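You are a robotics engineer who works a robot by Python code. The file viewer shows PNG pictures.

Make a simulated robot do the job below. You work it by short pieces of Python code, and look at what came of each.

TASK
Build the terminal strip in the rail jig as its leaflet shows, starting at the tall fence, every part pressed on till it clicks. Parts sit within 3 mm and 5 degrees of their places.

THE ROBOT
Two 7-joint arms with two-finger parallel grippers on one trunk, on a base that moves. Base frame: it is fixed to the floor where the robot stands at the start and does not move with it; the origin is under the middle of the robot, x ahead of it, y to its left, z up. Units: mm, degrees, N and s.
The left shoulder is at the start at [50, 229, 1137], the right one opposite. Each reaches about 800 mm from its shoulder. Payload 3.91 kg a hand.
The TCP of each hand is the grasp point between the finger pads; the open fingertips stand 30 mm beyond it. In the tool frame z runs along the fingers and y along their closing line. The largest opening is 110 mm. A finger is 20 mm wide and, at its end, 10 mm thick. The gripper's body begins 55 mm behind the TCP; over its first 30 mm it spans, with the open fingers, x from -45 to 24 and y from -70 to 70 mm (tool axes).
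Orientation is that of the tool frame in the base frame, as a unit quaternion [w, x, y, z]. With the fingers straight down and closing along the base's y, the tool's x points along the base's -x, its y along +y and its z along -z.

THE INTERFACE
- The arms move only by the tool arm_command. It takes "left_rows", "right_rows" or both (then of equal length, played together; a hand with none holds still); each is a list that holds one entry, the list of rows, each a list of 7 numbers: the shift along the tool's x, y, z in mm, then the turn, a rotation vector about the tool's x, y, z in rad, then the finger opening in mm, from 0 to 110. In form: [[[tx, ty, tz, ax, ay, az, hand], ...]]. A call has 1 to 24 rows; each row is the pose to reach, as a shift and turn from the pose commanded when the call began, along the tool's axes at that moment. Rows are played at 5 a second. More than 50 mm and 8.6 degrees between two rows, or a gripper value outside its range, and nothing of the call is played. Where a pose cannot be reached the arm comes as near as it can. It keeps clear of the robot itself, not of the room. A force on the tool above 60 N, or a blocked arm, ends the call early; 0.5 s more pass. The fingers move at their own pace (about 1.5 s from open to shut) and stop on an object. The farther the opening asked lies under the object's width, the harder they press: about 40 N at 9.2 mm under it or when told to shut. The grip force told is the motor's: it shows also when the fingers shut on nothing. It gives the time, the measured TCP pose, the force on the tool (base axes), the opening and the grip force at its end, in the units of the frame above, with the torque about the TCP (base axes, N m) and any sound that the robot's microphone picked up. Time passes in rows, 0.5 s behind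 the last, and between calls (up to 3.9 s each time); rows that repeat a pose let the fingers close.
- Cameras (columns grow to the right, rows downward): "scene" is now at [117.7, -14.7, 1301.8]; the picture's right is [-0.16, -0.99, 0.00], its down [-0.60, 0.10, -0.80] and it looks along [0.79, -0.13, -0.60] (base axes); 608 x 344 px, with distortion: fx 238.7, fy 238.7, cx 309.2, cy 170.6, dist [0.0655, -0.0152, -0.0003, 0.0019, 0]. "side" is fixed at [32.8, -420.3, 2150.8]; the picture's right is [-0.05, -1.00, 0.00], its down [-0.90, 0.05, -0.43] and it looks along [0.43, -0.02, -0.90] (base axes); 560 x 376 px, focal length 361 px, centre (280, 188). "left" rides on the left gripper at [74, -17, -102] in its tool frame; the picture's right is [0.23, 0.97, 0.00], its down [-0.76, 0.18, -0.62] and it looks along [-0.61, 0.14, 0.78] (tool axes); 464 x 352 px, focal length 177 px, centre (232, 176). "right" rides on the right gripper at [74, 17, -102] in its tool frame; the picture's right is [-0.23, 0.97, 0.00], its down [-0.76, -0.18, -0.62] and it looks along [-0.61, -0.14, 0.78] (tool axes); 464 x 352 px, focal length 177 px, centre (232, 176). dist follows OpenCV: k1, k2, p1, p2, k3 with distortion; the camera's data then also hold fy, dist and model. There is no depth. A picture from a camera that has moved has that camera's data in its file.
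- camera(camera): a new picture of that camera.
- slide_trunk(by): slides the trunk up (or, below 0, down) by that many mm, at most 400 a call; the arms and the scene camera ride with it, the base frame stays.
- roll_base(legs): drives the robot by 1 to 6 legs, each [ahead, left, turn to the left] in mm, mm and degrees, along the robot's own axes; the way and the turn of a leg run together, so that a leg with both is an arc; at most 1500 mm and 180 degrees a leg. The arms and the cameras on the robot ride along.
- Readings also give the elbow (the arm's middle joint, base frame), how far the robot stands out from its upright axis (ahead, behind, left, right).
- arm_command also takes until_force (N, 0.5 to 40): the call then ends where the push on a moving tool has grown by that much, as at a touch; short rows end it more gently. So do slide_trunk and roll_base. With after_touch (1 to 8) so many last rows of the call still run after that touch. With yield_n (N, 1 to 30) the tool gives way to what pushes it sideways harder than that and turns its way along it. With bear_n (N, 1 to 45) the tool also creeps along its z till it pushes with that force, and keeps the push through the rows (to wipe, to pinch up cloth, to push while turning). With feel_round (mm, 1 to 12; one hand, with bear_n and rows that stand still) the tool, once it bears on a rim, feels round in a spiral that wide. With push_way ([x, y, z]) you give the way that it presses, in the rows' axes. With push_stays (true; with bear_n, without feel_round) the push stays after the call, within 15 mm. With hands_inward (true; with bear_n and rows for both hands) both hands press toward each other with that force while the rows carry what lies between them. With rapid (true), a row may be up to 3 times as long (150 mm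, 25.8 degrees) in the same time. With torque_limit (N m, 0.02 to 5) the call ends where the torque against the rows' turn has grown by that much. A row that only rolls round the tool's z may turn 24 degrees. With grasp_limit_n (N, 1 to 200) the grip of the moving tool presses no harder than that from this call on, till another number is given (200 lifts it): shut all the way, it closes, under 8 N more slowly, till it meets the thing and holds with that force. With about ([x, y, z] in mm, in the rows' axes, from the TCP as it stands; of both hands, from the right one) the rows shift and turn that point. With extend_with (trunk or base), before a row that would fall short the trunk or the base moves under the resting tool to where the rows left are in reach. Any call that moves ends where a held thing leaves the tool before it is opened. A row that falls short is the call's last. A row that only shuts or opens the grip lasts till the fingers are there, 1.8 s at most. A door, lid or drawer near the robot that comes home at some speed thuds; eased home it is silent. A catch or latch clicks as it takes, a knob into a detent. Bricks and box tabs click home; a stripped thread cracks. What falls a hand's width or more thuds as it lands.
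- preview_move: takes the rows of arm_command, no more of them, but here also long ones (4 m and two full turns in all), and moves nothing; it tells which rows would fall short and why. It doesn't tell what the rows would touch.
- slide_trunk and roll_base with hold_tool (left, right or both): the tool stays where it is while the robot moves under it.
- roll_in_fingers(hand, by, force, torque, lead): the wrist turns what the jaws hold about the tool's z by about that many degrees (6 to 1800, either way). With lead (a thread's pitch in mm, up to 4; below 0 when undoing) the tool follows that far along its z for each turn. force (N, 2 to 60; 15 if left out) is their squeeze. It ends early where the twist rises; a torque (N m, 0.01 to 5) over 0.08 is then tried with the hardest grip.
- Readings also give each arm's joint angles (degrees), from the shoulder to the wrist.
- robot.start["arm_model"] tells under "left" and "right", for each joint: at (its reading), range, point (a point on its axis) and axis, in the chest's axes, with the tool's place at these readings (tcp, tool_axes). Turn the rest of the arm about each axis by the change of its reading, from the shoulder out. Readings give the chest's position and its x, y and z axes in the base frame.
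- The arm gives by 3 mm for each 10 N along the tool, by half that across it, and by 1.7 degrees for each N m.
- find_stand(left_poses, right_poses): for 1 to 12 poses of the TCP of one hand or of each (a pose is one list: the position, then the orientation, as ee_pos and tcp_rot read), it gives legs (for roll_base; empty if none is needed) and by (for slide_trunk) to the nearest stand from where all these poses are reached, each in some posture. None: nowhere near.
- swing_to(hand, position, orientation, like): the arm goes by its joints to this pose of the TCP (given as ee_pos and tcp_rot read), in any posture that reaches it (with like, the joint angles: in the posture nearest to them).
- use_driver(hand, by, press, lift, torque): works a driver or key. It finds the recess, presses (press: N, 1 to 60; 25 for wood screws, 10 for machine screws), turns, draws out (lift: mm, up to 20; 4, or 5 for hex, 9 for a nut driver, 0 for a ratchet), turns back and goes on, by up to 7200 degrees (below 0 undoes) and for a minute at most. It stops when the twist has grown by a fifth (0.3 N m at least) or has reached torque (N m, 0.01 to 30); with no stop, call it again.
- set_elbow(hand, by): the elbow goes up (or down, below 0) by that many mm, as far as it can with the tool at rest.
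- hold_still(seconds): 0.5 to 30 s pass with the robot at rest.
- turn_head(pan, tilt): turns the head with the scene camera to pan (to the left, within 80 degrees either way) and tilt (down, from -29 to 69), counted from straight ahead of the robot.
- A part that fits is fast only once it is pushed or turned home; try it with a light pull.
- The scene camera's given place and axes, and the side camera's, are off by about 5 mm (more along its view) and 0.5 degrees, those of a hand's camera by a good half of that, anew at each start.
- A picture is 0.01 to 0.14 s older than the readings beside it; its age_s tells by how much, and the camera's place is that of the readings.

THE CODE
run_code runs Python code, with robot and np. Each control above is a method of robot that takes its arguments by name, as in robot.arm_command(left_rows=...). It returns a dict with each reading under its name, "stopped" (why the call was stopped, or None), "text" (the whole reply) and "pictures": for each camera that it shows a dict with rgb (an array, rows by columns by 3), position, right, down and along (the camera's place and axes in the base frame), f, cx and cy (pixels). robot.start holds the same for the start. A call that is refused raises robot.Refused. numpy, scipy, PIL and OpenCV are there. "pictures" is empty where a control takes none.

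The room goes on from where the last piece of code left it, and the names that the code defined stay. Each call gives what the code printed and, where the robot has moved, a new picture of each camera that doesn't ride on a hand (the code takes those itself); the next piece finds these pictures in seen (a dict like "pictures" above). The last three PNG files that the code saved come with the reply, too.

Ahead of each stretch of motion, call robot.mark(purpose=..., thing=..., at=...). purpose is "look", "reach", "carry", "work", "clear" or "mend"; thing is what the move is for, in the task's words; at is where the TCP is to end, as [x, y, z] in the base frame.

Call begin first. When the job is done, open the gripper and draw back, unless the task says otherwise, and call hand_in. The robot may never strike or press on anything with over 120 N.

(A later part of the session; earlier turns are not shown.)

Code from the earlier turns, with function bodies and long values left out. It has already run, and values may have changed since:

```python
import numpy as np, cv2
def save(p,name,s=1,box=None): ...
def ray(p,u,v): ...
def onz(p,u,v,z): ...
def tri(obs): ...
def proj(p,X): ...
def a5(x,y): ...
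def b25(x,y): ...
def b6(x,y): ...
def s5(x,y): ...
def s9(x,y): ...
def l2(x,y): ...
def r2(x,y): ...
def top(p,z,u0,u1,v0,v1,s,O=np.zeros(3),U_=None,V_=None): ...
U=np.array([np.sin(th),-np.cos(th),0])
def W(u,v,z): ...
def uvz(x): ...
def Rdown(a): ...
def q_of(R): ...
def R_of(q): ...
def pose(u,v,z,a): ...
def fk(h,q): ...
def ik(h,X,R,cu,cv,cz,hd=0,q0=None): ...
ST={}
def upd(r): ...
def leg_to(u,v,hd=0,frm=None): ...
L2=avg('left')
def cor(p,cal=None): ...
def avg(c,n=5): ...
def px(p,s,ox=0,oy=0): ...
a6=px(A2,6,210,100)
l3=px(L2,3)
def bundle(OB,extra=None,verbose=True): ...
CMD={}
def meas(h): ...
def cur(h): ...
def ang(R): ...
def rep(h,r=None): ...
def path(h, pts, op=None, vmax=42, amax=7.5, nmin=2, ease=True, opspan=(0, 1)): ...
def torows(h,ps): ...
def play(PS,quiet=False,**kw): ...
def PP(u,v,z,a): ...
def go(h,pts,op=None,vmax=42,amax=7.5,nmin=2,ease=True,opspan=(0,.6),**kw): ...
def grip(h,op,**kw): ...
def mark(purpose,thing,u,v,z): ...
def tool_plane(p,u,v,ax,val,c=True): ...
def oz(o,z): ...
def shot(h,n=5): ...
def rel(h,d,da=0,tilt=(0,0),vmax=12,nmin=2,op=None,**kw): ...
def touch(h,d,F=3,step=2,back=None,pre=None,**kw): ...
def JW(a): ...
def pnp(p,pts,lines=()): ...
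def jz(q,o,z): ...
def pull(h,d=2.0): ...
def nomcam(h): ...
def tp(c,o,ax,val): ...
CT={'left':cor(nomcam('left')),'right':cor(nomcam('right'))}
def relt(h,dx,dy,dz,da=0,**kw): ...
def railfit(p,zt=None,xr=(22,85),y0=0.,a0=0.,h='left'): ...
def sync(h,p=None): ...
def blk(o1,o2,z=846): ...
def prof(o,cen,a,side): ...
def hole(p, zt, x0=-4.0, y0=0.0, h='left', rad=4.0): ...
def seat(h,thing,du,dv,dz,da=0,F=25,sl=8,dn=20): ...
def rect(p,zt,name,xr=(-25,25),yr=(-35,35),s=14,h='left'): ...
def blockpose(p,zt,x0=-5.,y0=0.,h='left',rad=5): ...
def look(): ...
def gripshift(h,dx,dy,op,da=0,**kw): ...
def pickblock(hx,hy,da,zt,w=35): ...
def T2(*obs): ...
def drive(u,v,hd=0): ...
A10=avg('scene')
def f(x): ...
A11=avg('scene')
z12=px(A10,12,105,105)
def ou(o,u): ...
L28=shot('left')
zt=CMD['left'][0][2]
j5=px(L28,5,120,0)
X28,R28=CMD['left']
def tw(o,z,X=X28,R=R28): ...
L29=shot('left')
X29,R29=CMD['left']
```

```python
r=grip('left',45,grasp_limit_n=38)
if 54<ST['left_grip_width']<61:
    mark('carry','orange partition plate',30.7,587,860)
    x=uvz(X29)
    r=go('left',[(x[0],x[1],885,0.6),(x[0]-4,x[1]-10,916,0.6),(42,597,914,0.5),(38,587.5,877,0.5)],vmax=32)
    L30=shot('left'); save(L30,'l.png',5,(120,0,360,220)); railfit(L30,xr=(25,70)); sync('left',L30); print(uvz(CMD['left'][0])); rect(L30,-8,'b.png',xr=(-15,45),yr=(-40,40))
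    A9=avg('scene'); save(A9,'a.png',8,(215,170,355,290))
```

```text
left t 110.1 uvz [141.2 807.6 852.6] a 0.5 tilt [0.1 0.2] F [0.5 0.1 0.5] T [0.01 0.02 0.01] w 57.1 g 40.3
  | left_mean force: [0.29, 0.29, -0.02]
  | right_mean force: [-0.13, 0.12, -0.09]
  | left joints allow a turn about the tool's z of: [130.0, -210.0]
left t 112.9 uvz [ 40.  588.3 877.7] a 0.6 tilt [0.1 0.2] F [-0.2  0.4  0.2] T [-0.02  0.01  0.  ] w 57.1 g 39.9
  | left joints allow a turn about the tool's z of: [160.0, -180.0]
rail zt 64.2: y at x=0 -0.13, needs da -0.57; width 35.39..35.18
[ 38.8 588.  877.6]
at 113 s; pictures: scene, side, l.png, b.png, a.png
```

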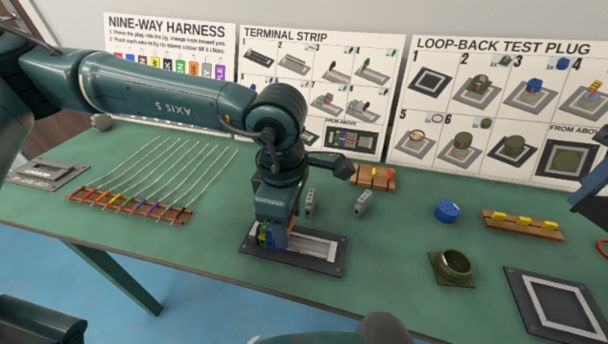

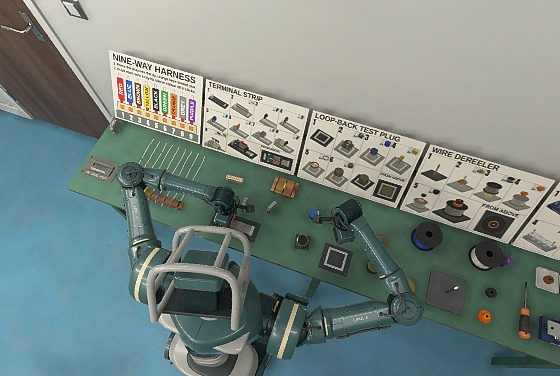

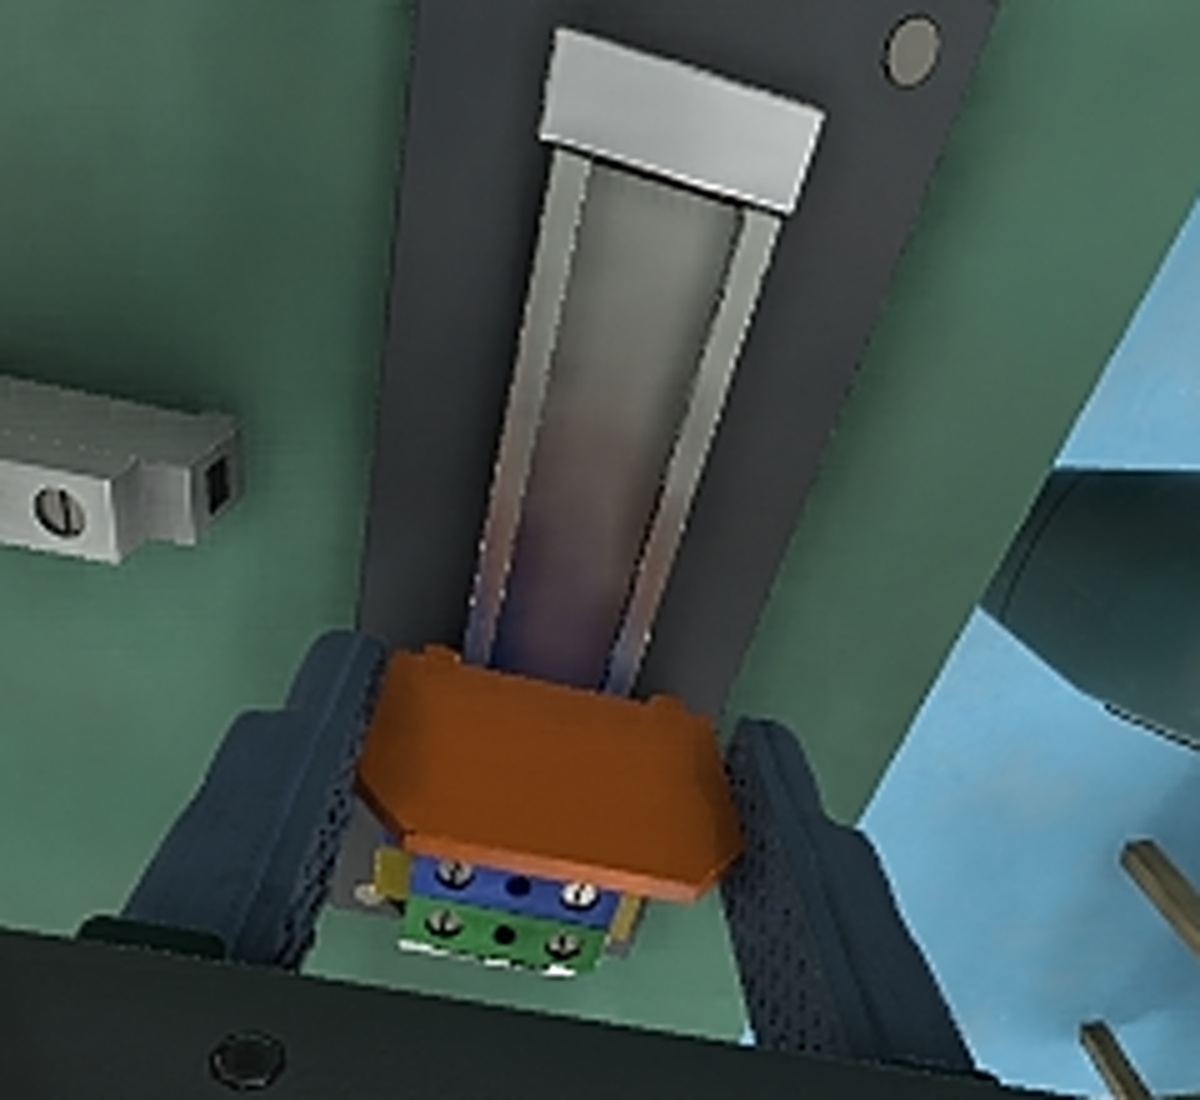

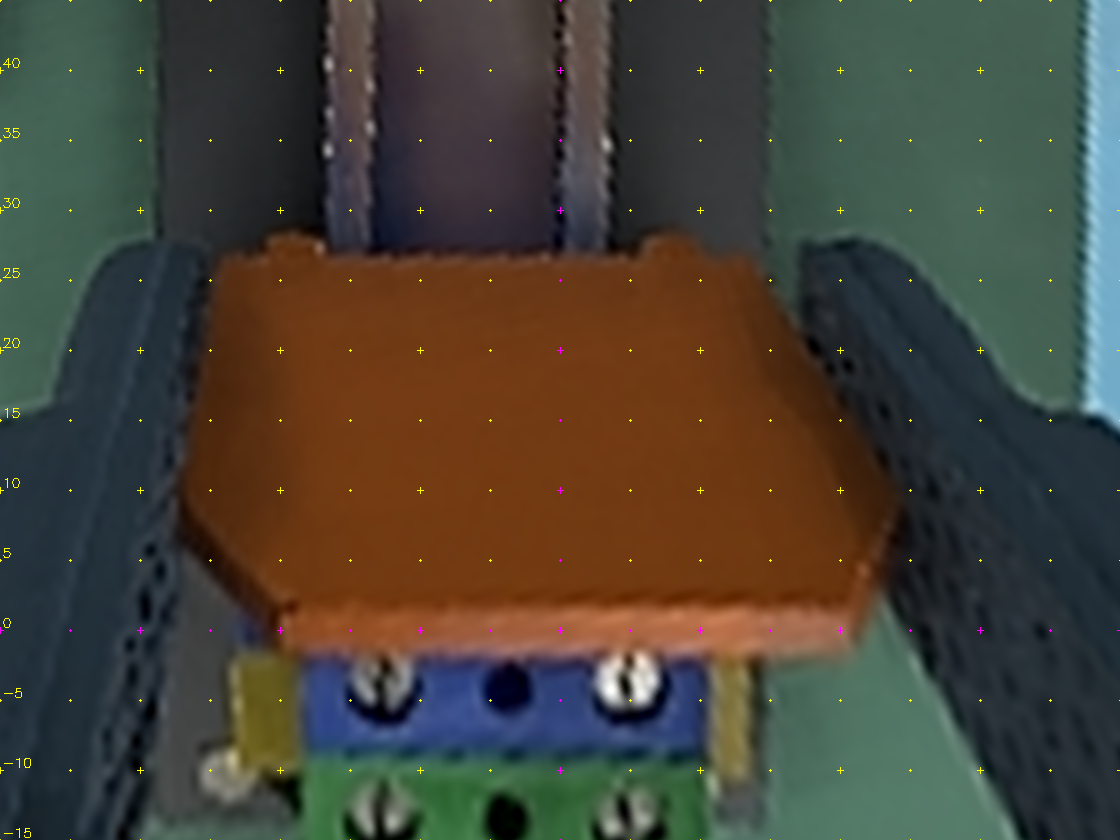

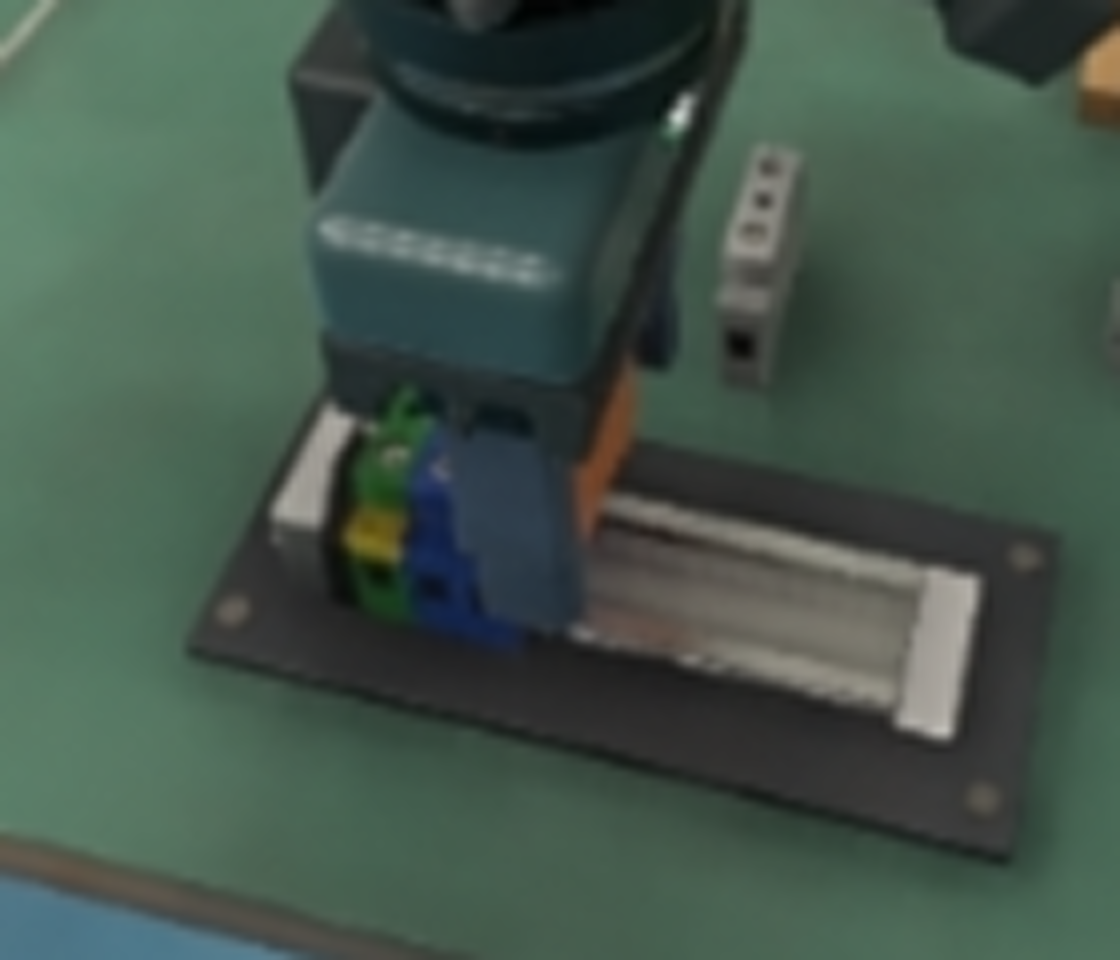

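```python
c=CT['left']; print(c['position'])
def r2t(x,y,zt,ax,val):
    d=np.array([x,y,zt])-c['position']; return (c['position']+d*(val-c['position'][ax])/d[ax]).round(1).tolist()
for xx in (1.7,3,4): print([r2t(x,y,-8,0,xx) for x,y in [(28.4,-21.2),(28.4,9.9),(26.7,-24.3),(26.7,14),(9.5,-27.3),(9.5,24.8),(1.7,-20),(1.8,21)]])
print(r2t(-4.2,-3.7,-8,2,877.6-854.6))
print('blue block ref',[r2t(x,y,-3.7,0,-0.1) for x,y in [(23.2,-21.3),(23,11.8),(21.5,-23),(21.3,14),(7.7,-24.6),(7.7,21.7)]])
```

```text
[  72.56043933  -15.26341217 -103.33732879]
[[1.7, -24.8, 49.6], [1.7, 25.1, 49.6], [1.7, -29.2, 44.0], [1.7, 30.0, 44.0], [1.7, -28.8, 3.8], [1.7, 29.8, 3.8], [1.7, -20.0, -8.0], [1.7, 21.1, -7.9]]
[[3.0, -24.6, 46.8], [3.0, 24.4, 46.8], [3.0, -29.0, 41.3], [3.0, 29.1, 41.3], [3.0, -28.5, 1.8], [3.0, 28.9, 1.8], [3.0, -19.9, -9.7], [3.0, 20.4, -9.6]]
[[4.0, -24.5, 44.7], [4.0, 23.8, 44.7], [4.0, -28.8, 39.2], [4.0, 28.5, 39.2], [4.0, -28.3, 0.3], [4.0, 28.3, 0.3], [4.0, -19.8, -11.1], [4.0, 19.9, -11.0]]
[-29.2, 0.1, 23.0]
blue block ref [[-0.1, -24.1, 43.3], [-0.1, 24.4, 42.7], [-0.1, -26.3, 38.4], [-0.1, 26.2, 37.9], [-0.1, -25.7, 8.3], [-0.1, 26.1, 8.3]]
at 113 s; pictures: none, as the robot has not moved
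```

```python
r=seat('left','orange partition plate',-6,0.25,-12,da=-0.6,dn=22)
L31=shot('left'); save(L31,'l.png',5,(120,0,360,220)); railfit(L31,xr=(22,75)); rect(L31,-8,'b.png',xr=(-30,45),yr=(-40,40),s=12)
```

```text
left t 114.8 uvz [ 29.6 587.3 864.7] a 0.1 tilt [0.2 0.1] F [ 0.7 -0.1 -0.5] T [ 0.01 -0.02  0.  ] w 57.1 g 39.5
  STOPPED: stopped in row 5 (left hand): the force on the tool changed by as much as was asked; the commanded pose now lies on the row's line, as far along as the tool got
  | left joints allow a turn about the tool's z of: [160.0, -180.0]
  | stopped in row 5 (left hand): the force on the tool changed by as much as was asked; the commanded pose now lies on the row's line, as far along as the tool got
  cmd [ 29.6 588.2 865.6] -0.1
left t 117.8 uvz [ 30.2 588.4 858.2] a 0.0 tilt [ 0.2 -0.1] F [ 0.6 -1.8  4.1] T [-0.05  0.02  0.1 ] w 57.1 g 39.5
  STOPPED: stopped in row 12 (left hand): the force on the tool changed by as much as was asked; the commanded pose now lies on the row's line, as far along as the tool got
  | left joints allow a turn about the tool's z of: [160.0, -180.0]
  | heard: snap
  | stopped in row 12 (left hand): the force on the tool changed by as much as was asked; the commanded pose now lies on the row's line, as far along as the tool got
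  cmd [ 29.8 588.2 858.2] -0.1
rail zt 44.4: y at x=0 0.03, needs da 0.14; width 35.38..35.41
at 118 s; pictures: scene, side, l.png, b.png
```

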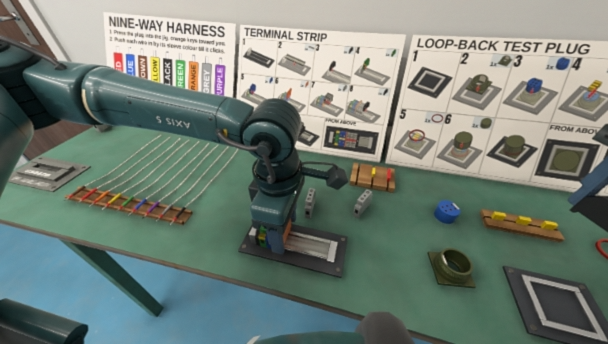

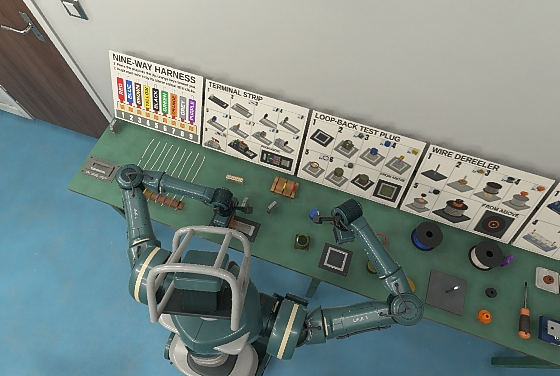

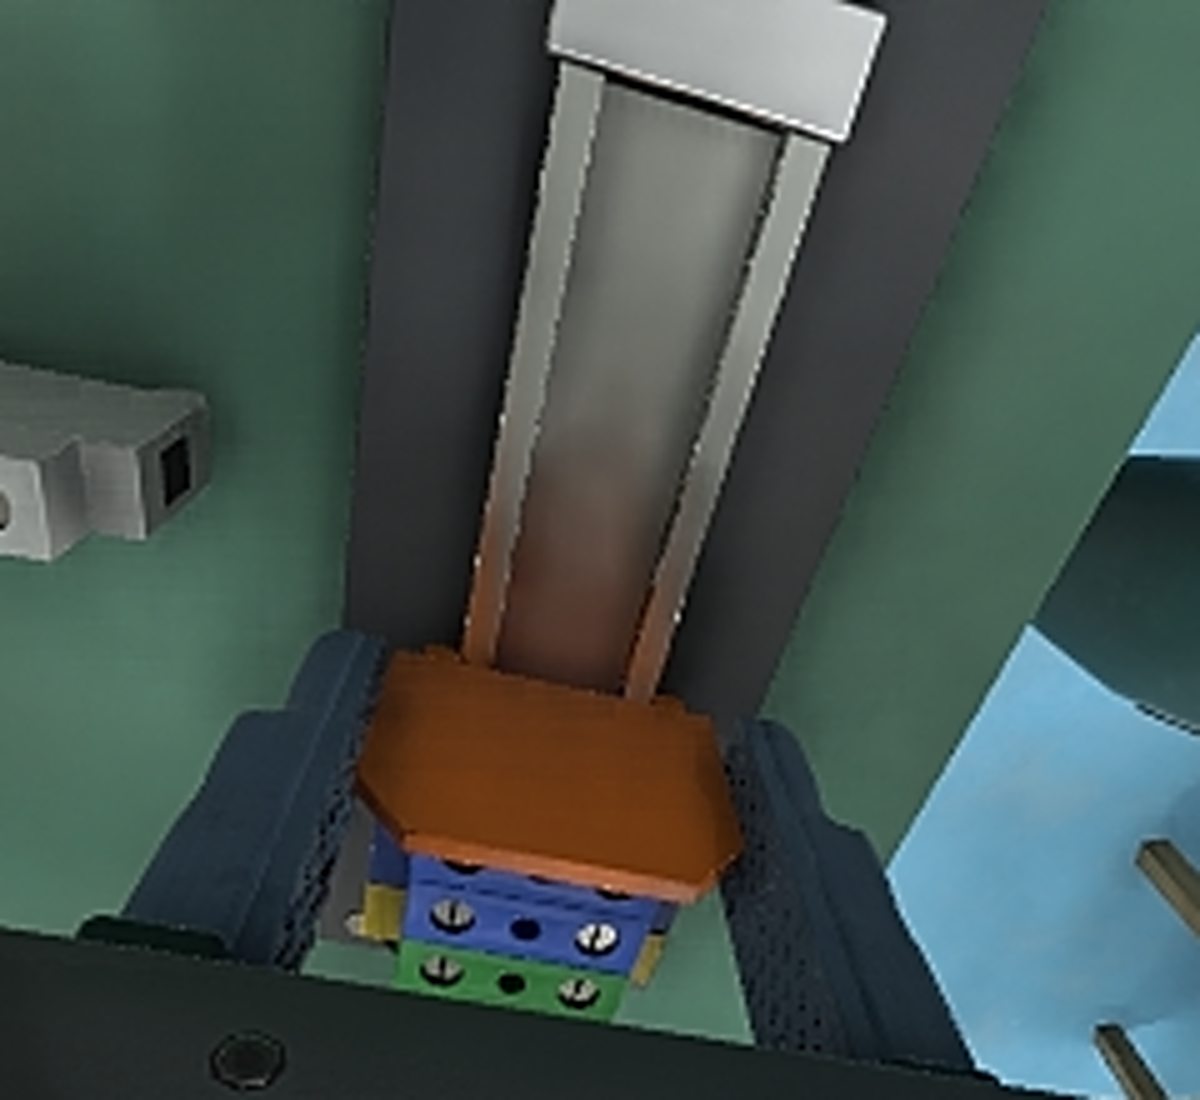

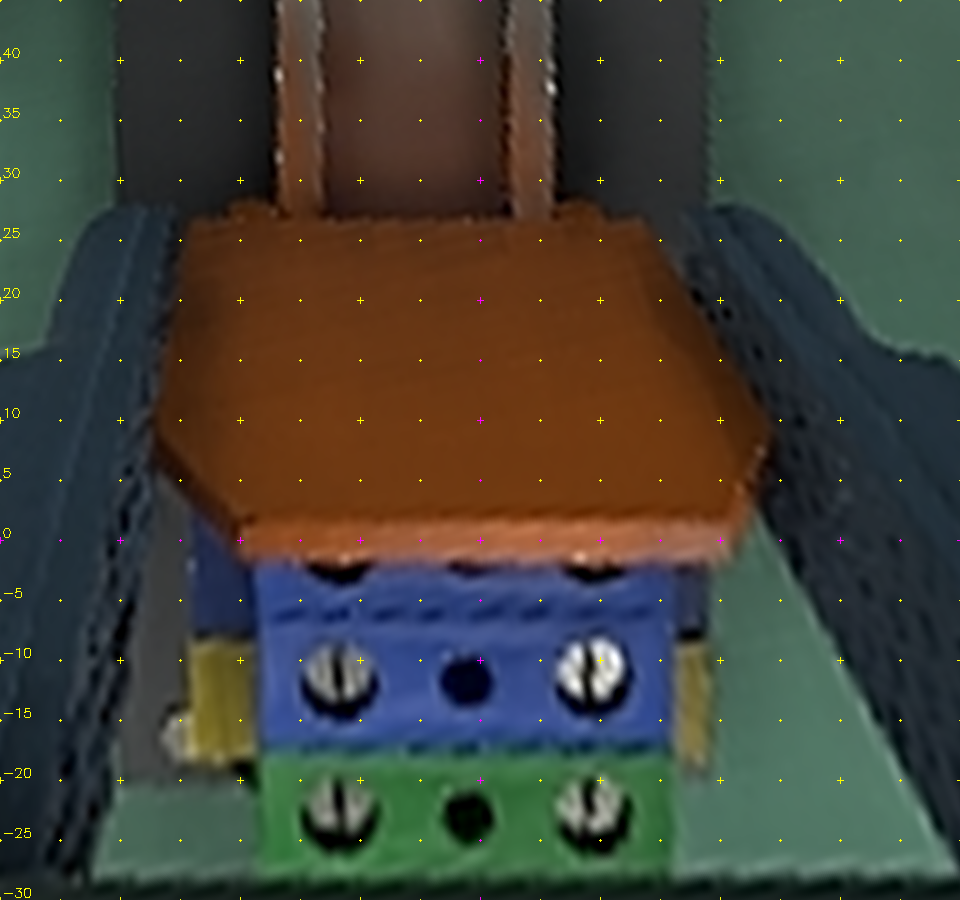

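```python
mark('clear','orange partition plate',40,588,905)
r=grip('left',68,quiet=True,grasp_limit_n=45)
mark('reach','first grey terminal block',61.5,675.8,843)
r=go('left',[(36,588,908,0),(60,668,904,3.4),(61.5,675.8,886,3.4)],op=66,vmax=34)
L32=shot('left'); save(L32,'l.png',3,(0,0,464,240)); sync('left',L32); zt=CMD['left'][0][2]
hx,hy,da=blockpose(L32,zt-846.2); rect(L32,zt-846.2,'b.png')
```

```text
left t 120.4 uvz [ 61.4 674.5 884.1] a 3.1 tilt [ 0.  -0.2] F [ 0.1  0.  -0.3] T [0.04 0.01 0.  ] w 68.2 g 0.0
  | left joints allow a turn about the tool's z of: [150.0, -190.0]
hole at -6.2 -0.6 val 49
edges x [np.float64(-0.13), np.float64(-12.11)] da [np.float64(-1.0), np.float64(-0.6)]
at 120 s; pictures: scene, side, l.png, b.png
```

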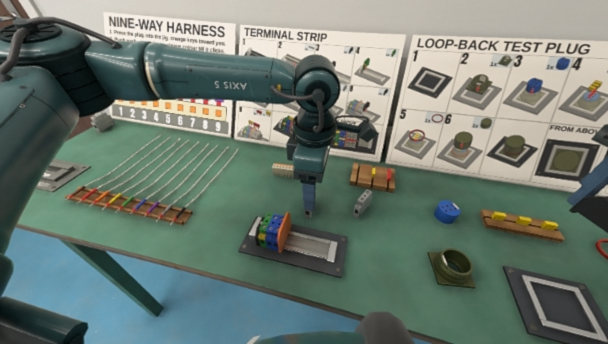

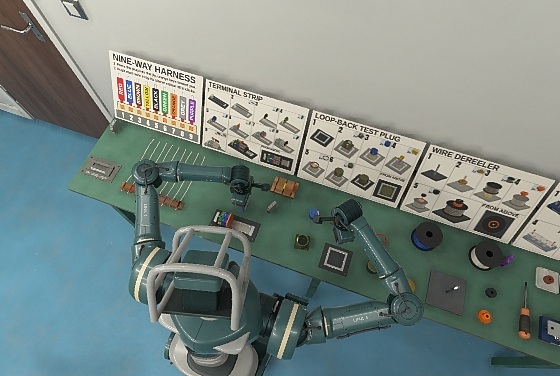

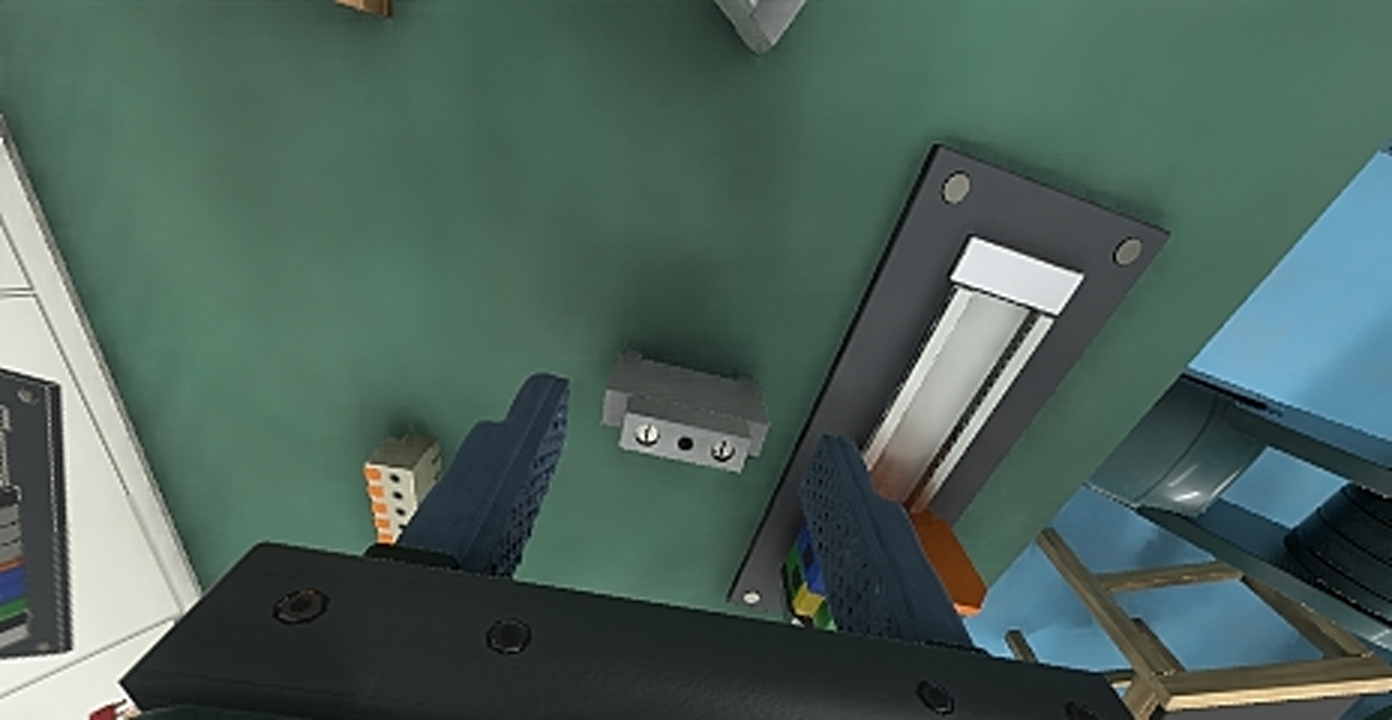

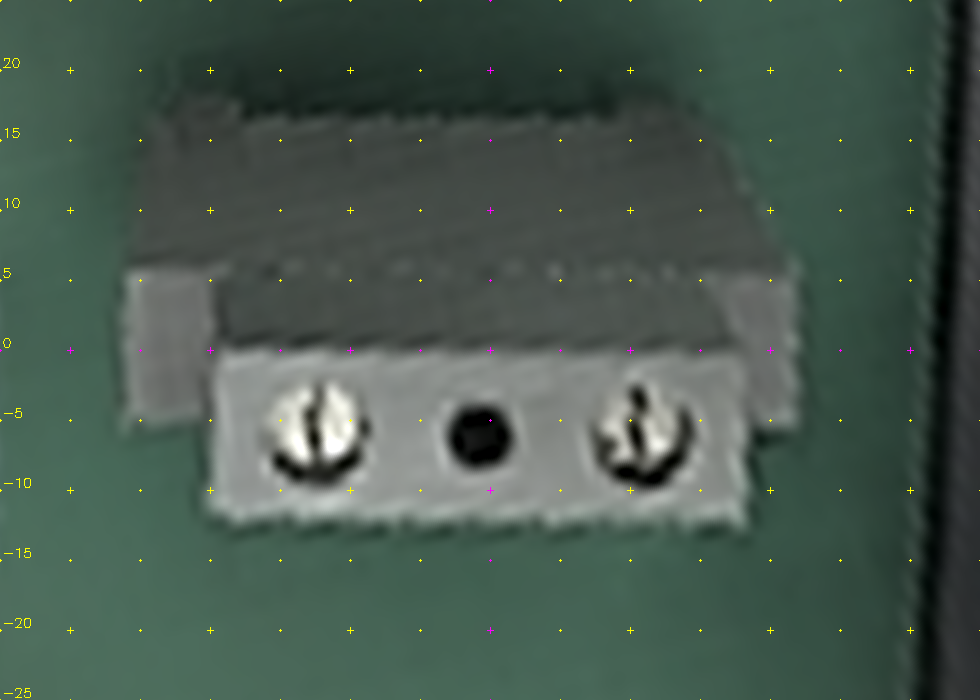

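```python
ok,bx=pickblock(hx+0.5,hy,-0.7,zt); print(ok,bx,uvz(CMD['left'][0]))
if ok:
    mark('carry','first grey terminal block',44.5,587.3,851)
    r=go('left',[(62,672,876,2.5),(58,594,876,0.2),(53,587.5,866,0.2)],vmax=30)
    L33=shot('left'); save(L33,'l.png',5,(120,0,360,220)); ry,ra=railfit(L33,xr=(16,56)); sync('left',L33); print(uvz(CMD['left'][0]))
```

```text
left t 121.5 uvz [ 61.  675.8 842.9] a 2.7 tilt [ 0.2 -0.1] F [-0.4 -0.5  0.6] T [-0.01 -0.04 -0.01] w 68.2 g 0.1
  | left joints allow a turn about the tool's z of: [150.0, -190.0]
hole at -6.1 0.6 val 46
left t 122.3 uvz [ 61.  675.9 843. ] a 2.7 tilt [ 0.2 -0.1] F [-0.5  0.2  0.9] T [0.03 0.01 0.01] w 50.7 g 39.8
  | left_mean force: [-0.11, 0.19, 0.02]
  | right_mean force: [-0.3, 0.21, -0.22]
  | left joints allow a turn about the tool's z of: [150.0, -190.0]
hole at -6.5 0.6 val 42
edges x [np.float64(-0.46), np.float64(-12.56)] da [np.float64(0.1), np.float64(-0.1)]
True -6.500000000000046 [ 61.  675.9 843. ]
left t 123.8 uvz [ 53.2 586.8 866.8] a 0.5 tilt [ 0.4 -0.1] F [-0.4  1.  -1.2] T [ 0.03 -0.01 -0.04] w 50.7 g 40.2
  | left joints allow a turn about the tool's z of: [160.0, -190.0]
rail zt 54.4: y at x=0 -0.38, needs da -0.24; width 35.44..35.06
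[ 52.9 587.4 867.8]
at 124 s; pictures: scene, side, b.png, l.png
```

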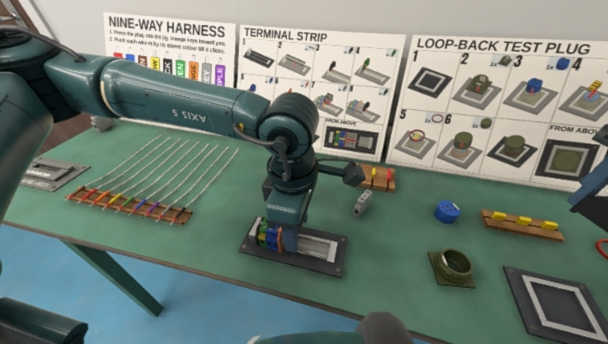

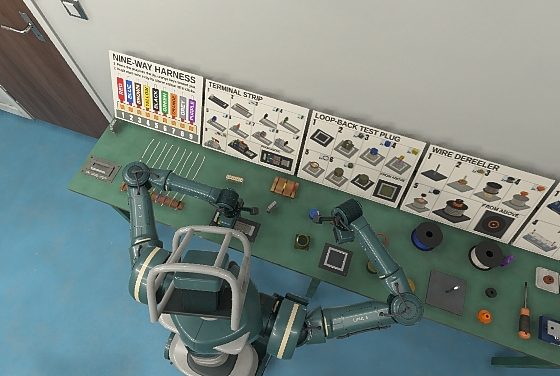

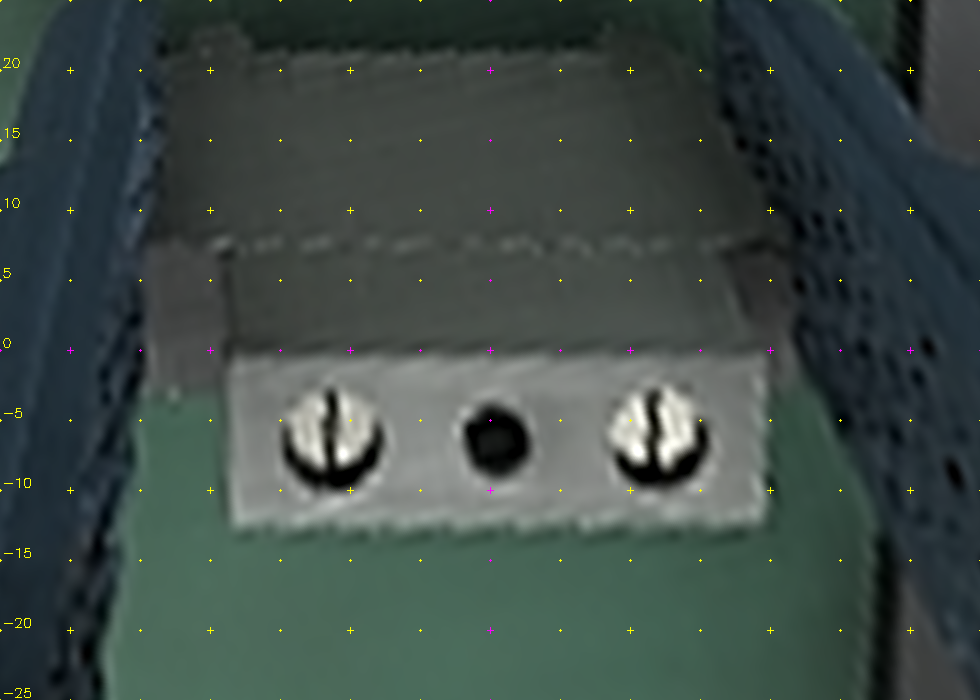

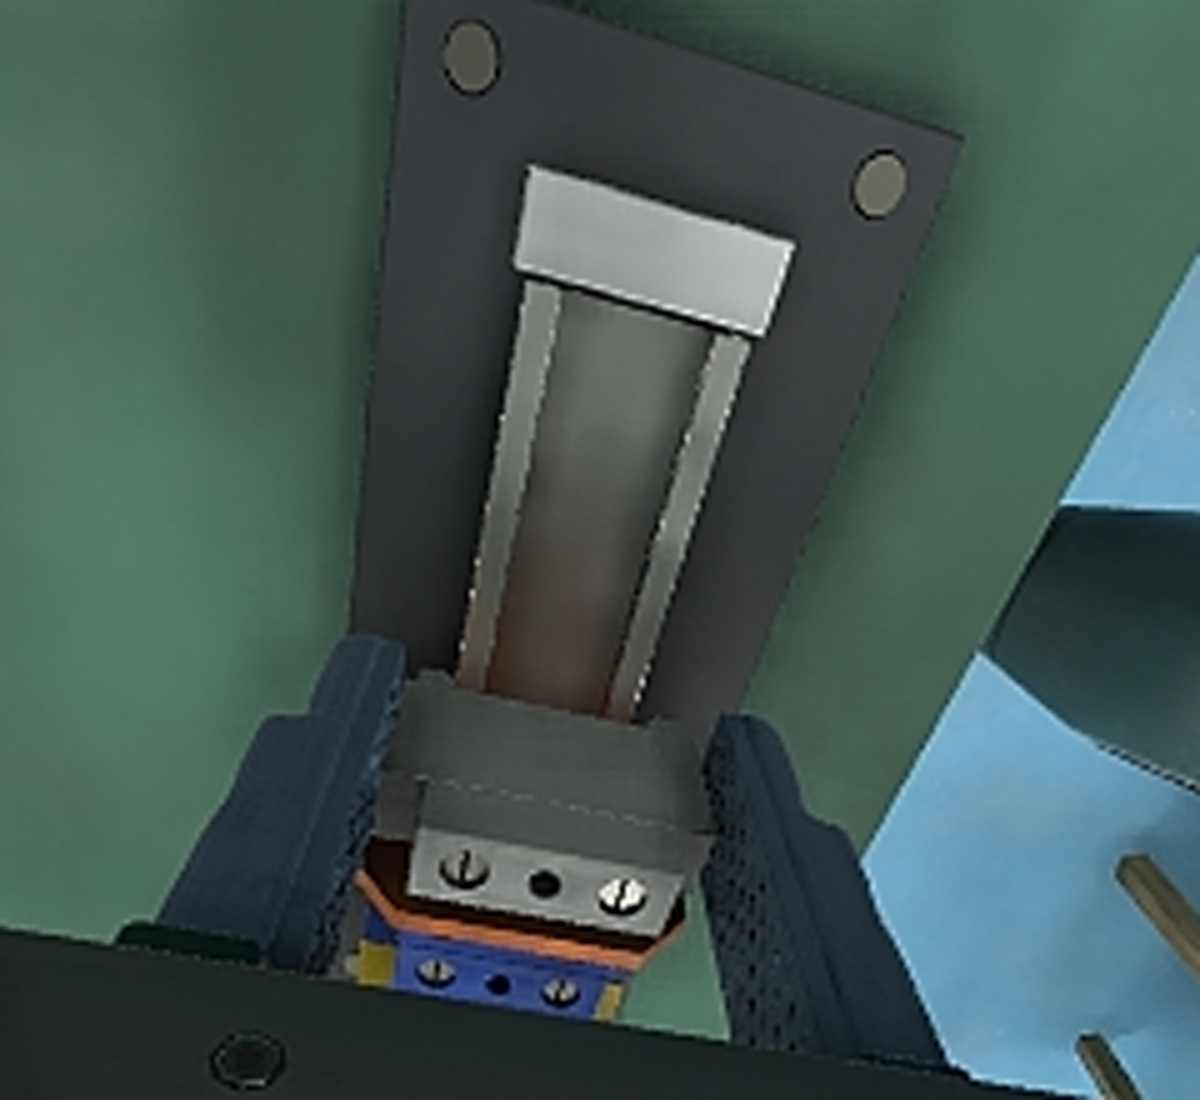

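```python
r=seat('left','first grey terminal block',-5.5,0.55,-7,da=-0.25)
snap='snap' in r['text']
L34=shot('left'); save(L34,'l.png',5,(120,0,360,220)); railfit(L34,xr=(16,60)); rect(L34,-3.7,'b.png',xr=(-40,10))
```

```text
left t 125.9 uvz [ 43.8 588.6 859. ] a -0.1 tilt [ 0.4 -0.3] F [ 1.4  0.1 -0.8] T [-0.02  0.01 -0.01] w 50.7 g 40.0
  STOPPED: stopped in row 7 (left hand): the force on the tool changed by as much as was asked; the commanded pose now lies on the row's line, as far along as the tool got
  | left joints allow a turn about the tool's z of: [160.0, -180.0]
  | stopped in row 7 (left hand): the force on the tool changed by as much as was asked; the commanded pose now lies on the row's line, as far along as the tool got
  cmd [ 43.8 588.  860.8] -0.05
left t 129.1 uvz [ 43.5 587.9 849.8] a -0.1 tilt [ 0.1 -0.3] F [ 0.6 -2.4  3. ] T [-0.07 -0.01 -0.02] w 50.7 g 40.2
  STOPPED: stopped in row 13 (left hand): the force on the tool changed by as much as was asked; the commanded pose now lies on the row's line, as far along as the tool got
  | left joints allow a turn about the tool's z of: [160.0, -170.0]
  | heard: snap
  | stopped in row 13 (left hand): the force on the tool changed by as much as was asked; the commanded pose now lies on the row's line, as far along as the tool got
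  cmd [ 44.  588.  849.8] -0.05
rail zt 36.9: y at x=0 -0.24, needs da 0.33; width 35.01..35.03
at 129 s; pictures: scene, side, l.png, b.png
```

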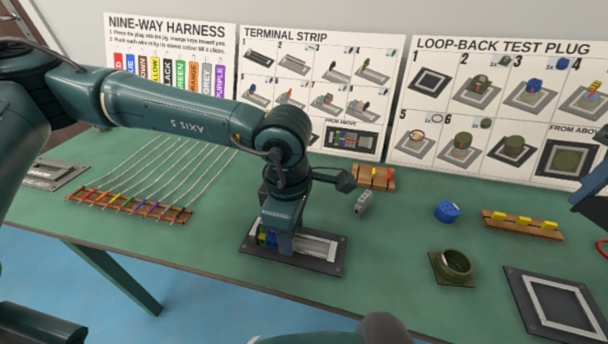

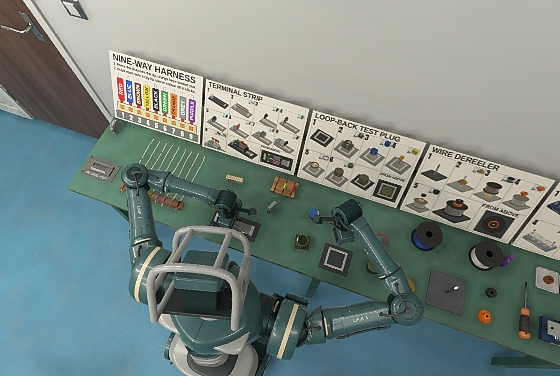

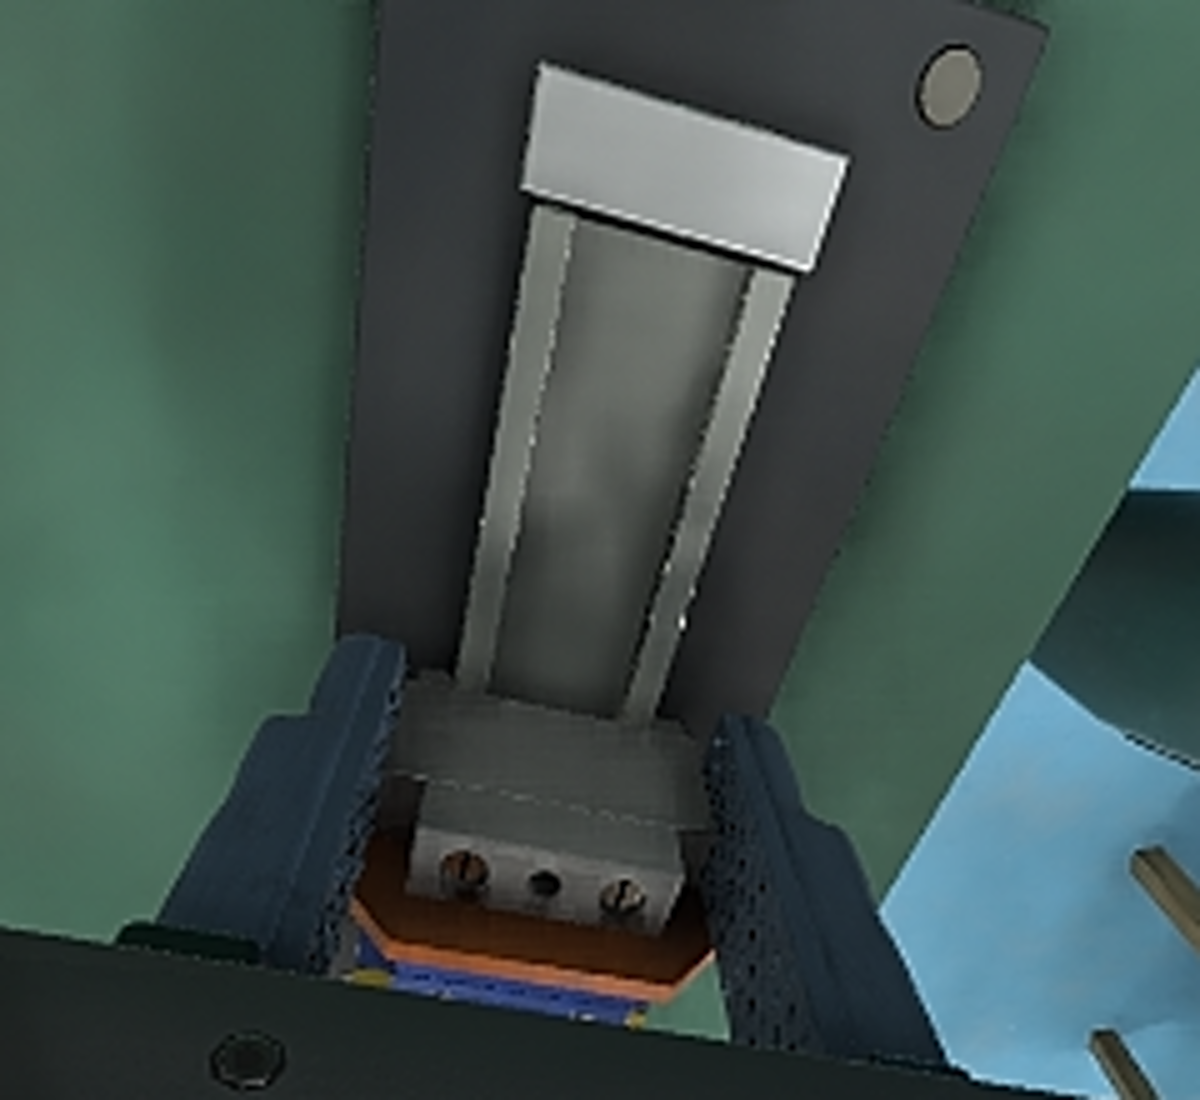

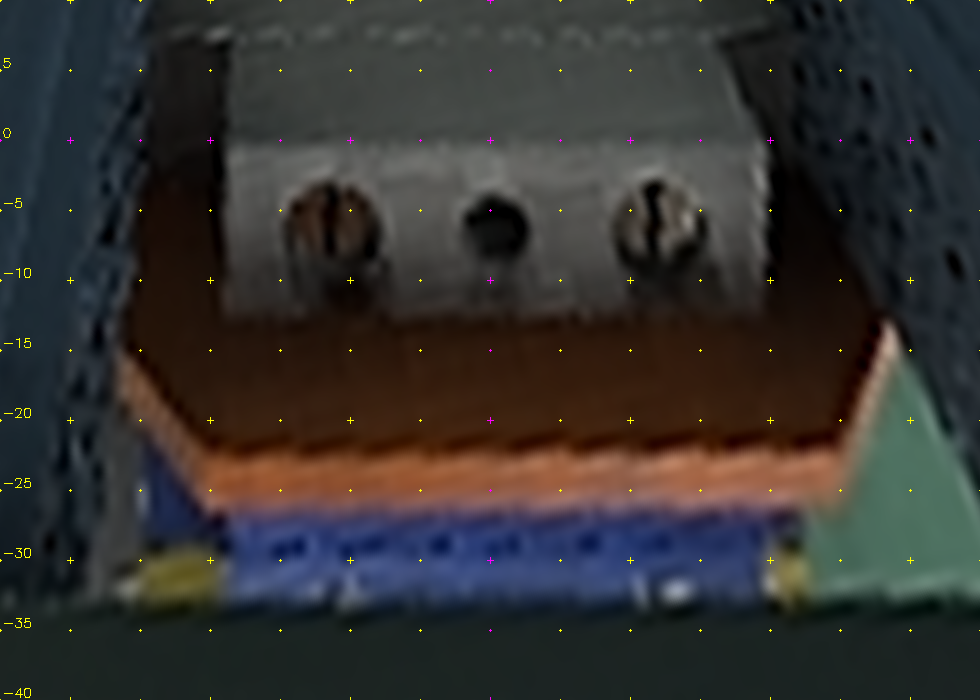

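```python
mark('clear','first grey terminal block',52,588,895)
r=grip('left',64,quiet=True)
mark('reach','second grey terminal block',167,699.8,843)
r=go('left',[(54,588,898,0),(158,692,900,-25.5),(167,699.8,886,-25.5)],op=67,vmax=36)
L35=shot('left'); sync('left',L35); zt=CMD['left'][0][2]
hx,hy,da=blockpose(L35,zt-846.2); rect(L35,zt-846.2,'c.png')
if abs(hx+5.5)<4 and abs(hy)<4 and abs(da)<4:
    ok,bx=pickblock(hx+0.5,hy,da,zt); print(ok,bx,uvz(CMD['left'][0]))
    if ok:
        mark('carry','second grey terminal block',56.3,587.5,851)
        r=go('left',[(162,694,878,-23),(72,594,878,0.2),(64,587.5,866,0.2)],vmax=32)
        L36=shot('left'); save(L36,'l.png',5,(120,0,360,220)); ry,ra=railfit(L36,xr=(2,46)); sync('left',L36); print(uvz(CMD['left'][0])); rect(L36,CMD['left'][0][2]-854.6,'b.png',xr=(-50,10))
```

```text
left t 132.1 uvz [166.6 699.8 886.7] a -25.6 tilt [-0.2 -0.2] F [-0.2 -1.  -0.1] T [ 0.03 -0.01  0.04] w 66.6 g 0.0
  | left joints allow a turn about the tool's z of: [130.0, -240.0]
hole at -5.0 0.4 val 56
edges x [np.float64(0.87), np.float64(-11.23)] da [np.float64(1.3), np.float64(1.0)]
left t 133.3 uvz [168.3 700.1 843. ] a -24.4 tilt [0.2 0.2] F [ 0.2 -0.1 -0.1] T [ 0.01 -0.02 -0.02] w 66.6 g 0.1
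  | left joints allow a turn about the tool's z of: [130.0, -210.0]
hole at -7.3 -0.0 val 54
left t 134.1 uvz [166.5 700.3 841.3] a -24.4 tilt [0.1 0.1] F [ 0.3 -0.5  0.1] T [-0.01 -0.   -0.04] w 50.6 g 40.0
  | left joints allow a turn about the tool's z of: [130.0, -210.0]
hole at -6.1 0.6 val 47
edges x [np.float64(0.08), np.float64(-12.22)] da [np.float64(-0.1), np.float64(0.1)]
True -6.100000000000048 [166.6 700.2 841.8]
left t 136.2 uvz [ 63.4 586.1 868. ] a 0.0 tilt [0.1 0.1] F [-0.1 -0.2  1. ] T [-0.02  0.   -0.03] w 50.6 g 40.3
  | left joints allow a turn about the tool's z of: [170.0, -170.0]
rail zt 54.1: y at x=0 -0.62, needs da 0.19; width 35.44..35.29
[ 63.4 586.2 867.6]
at 136 s; pictures: scene, side, c.png, l.png, b.png
```

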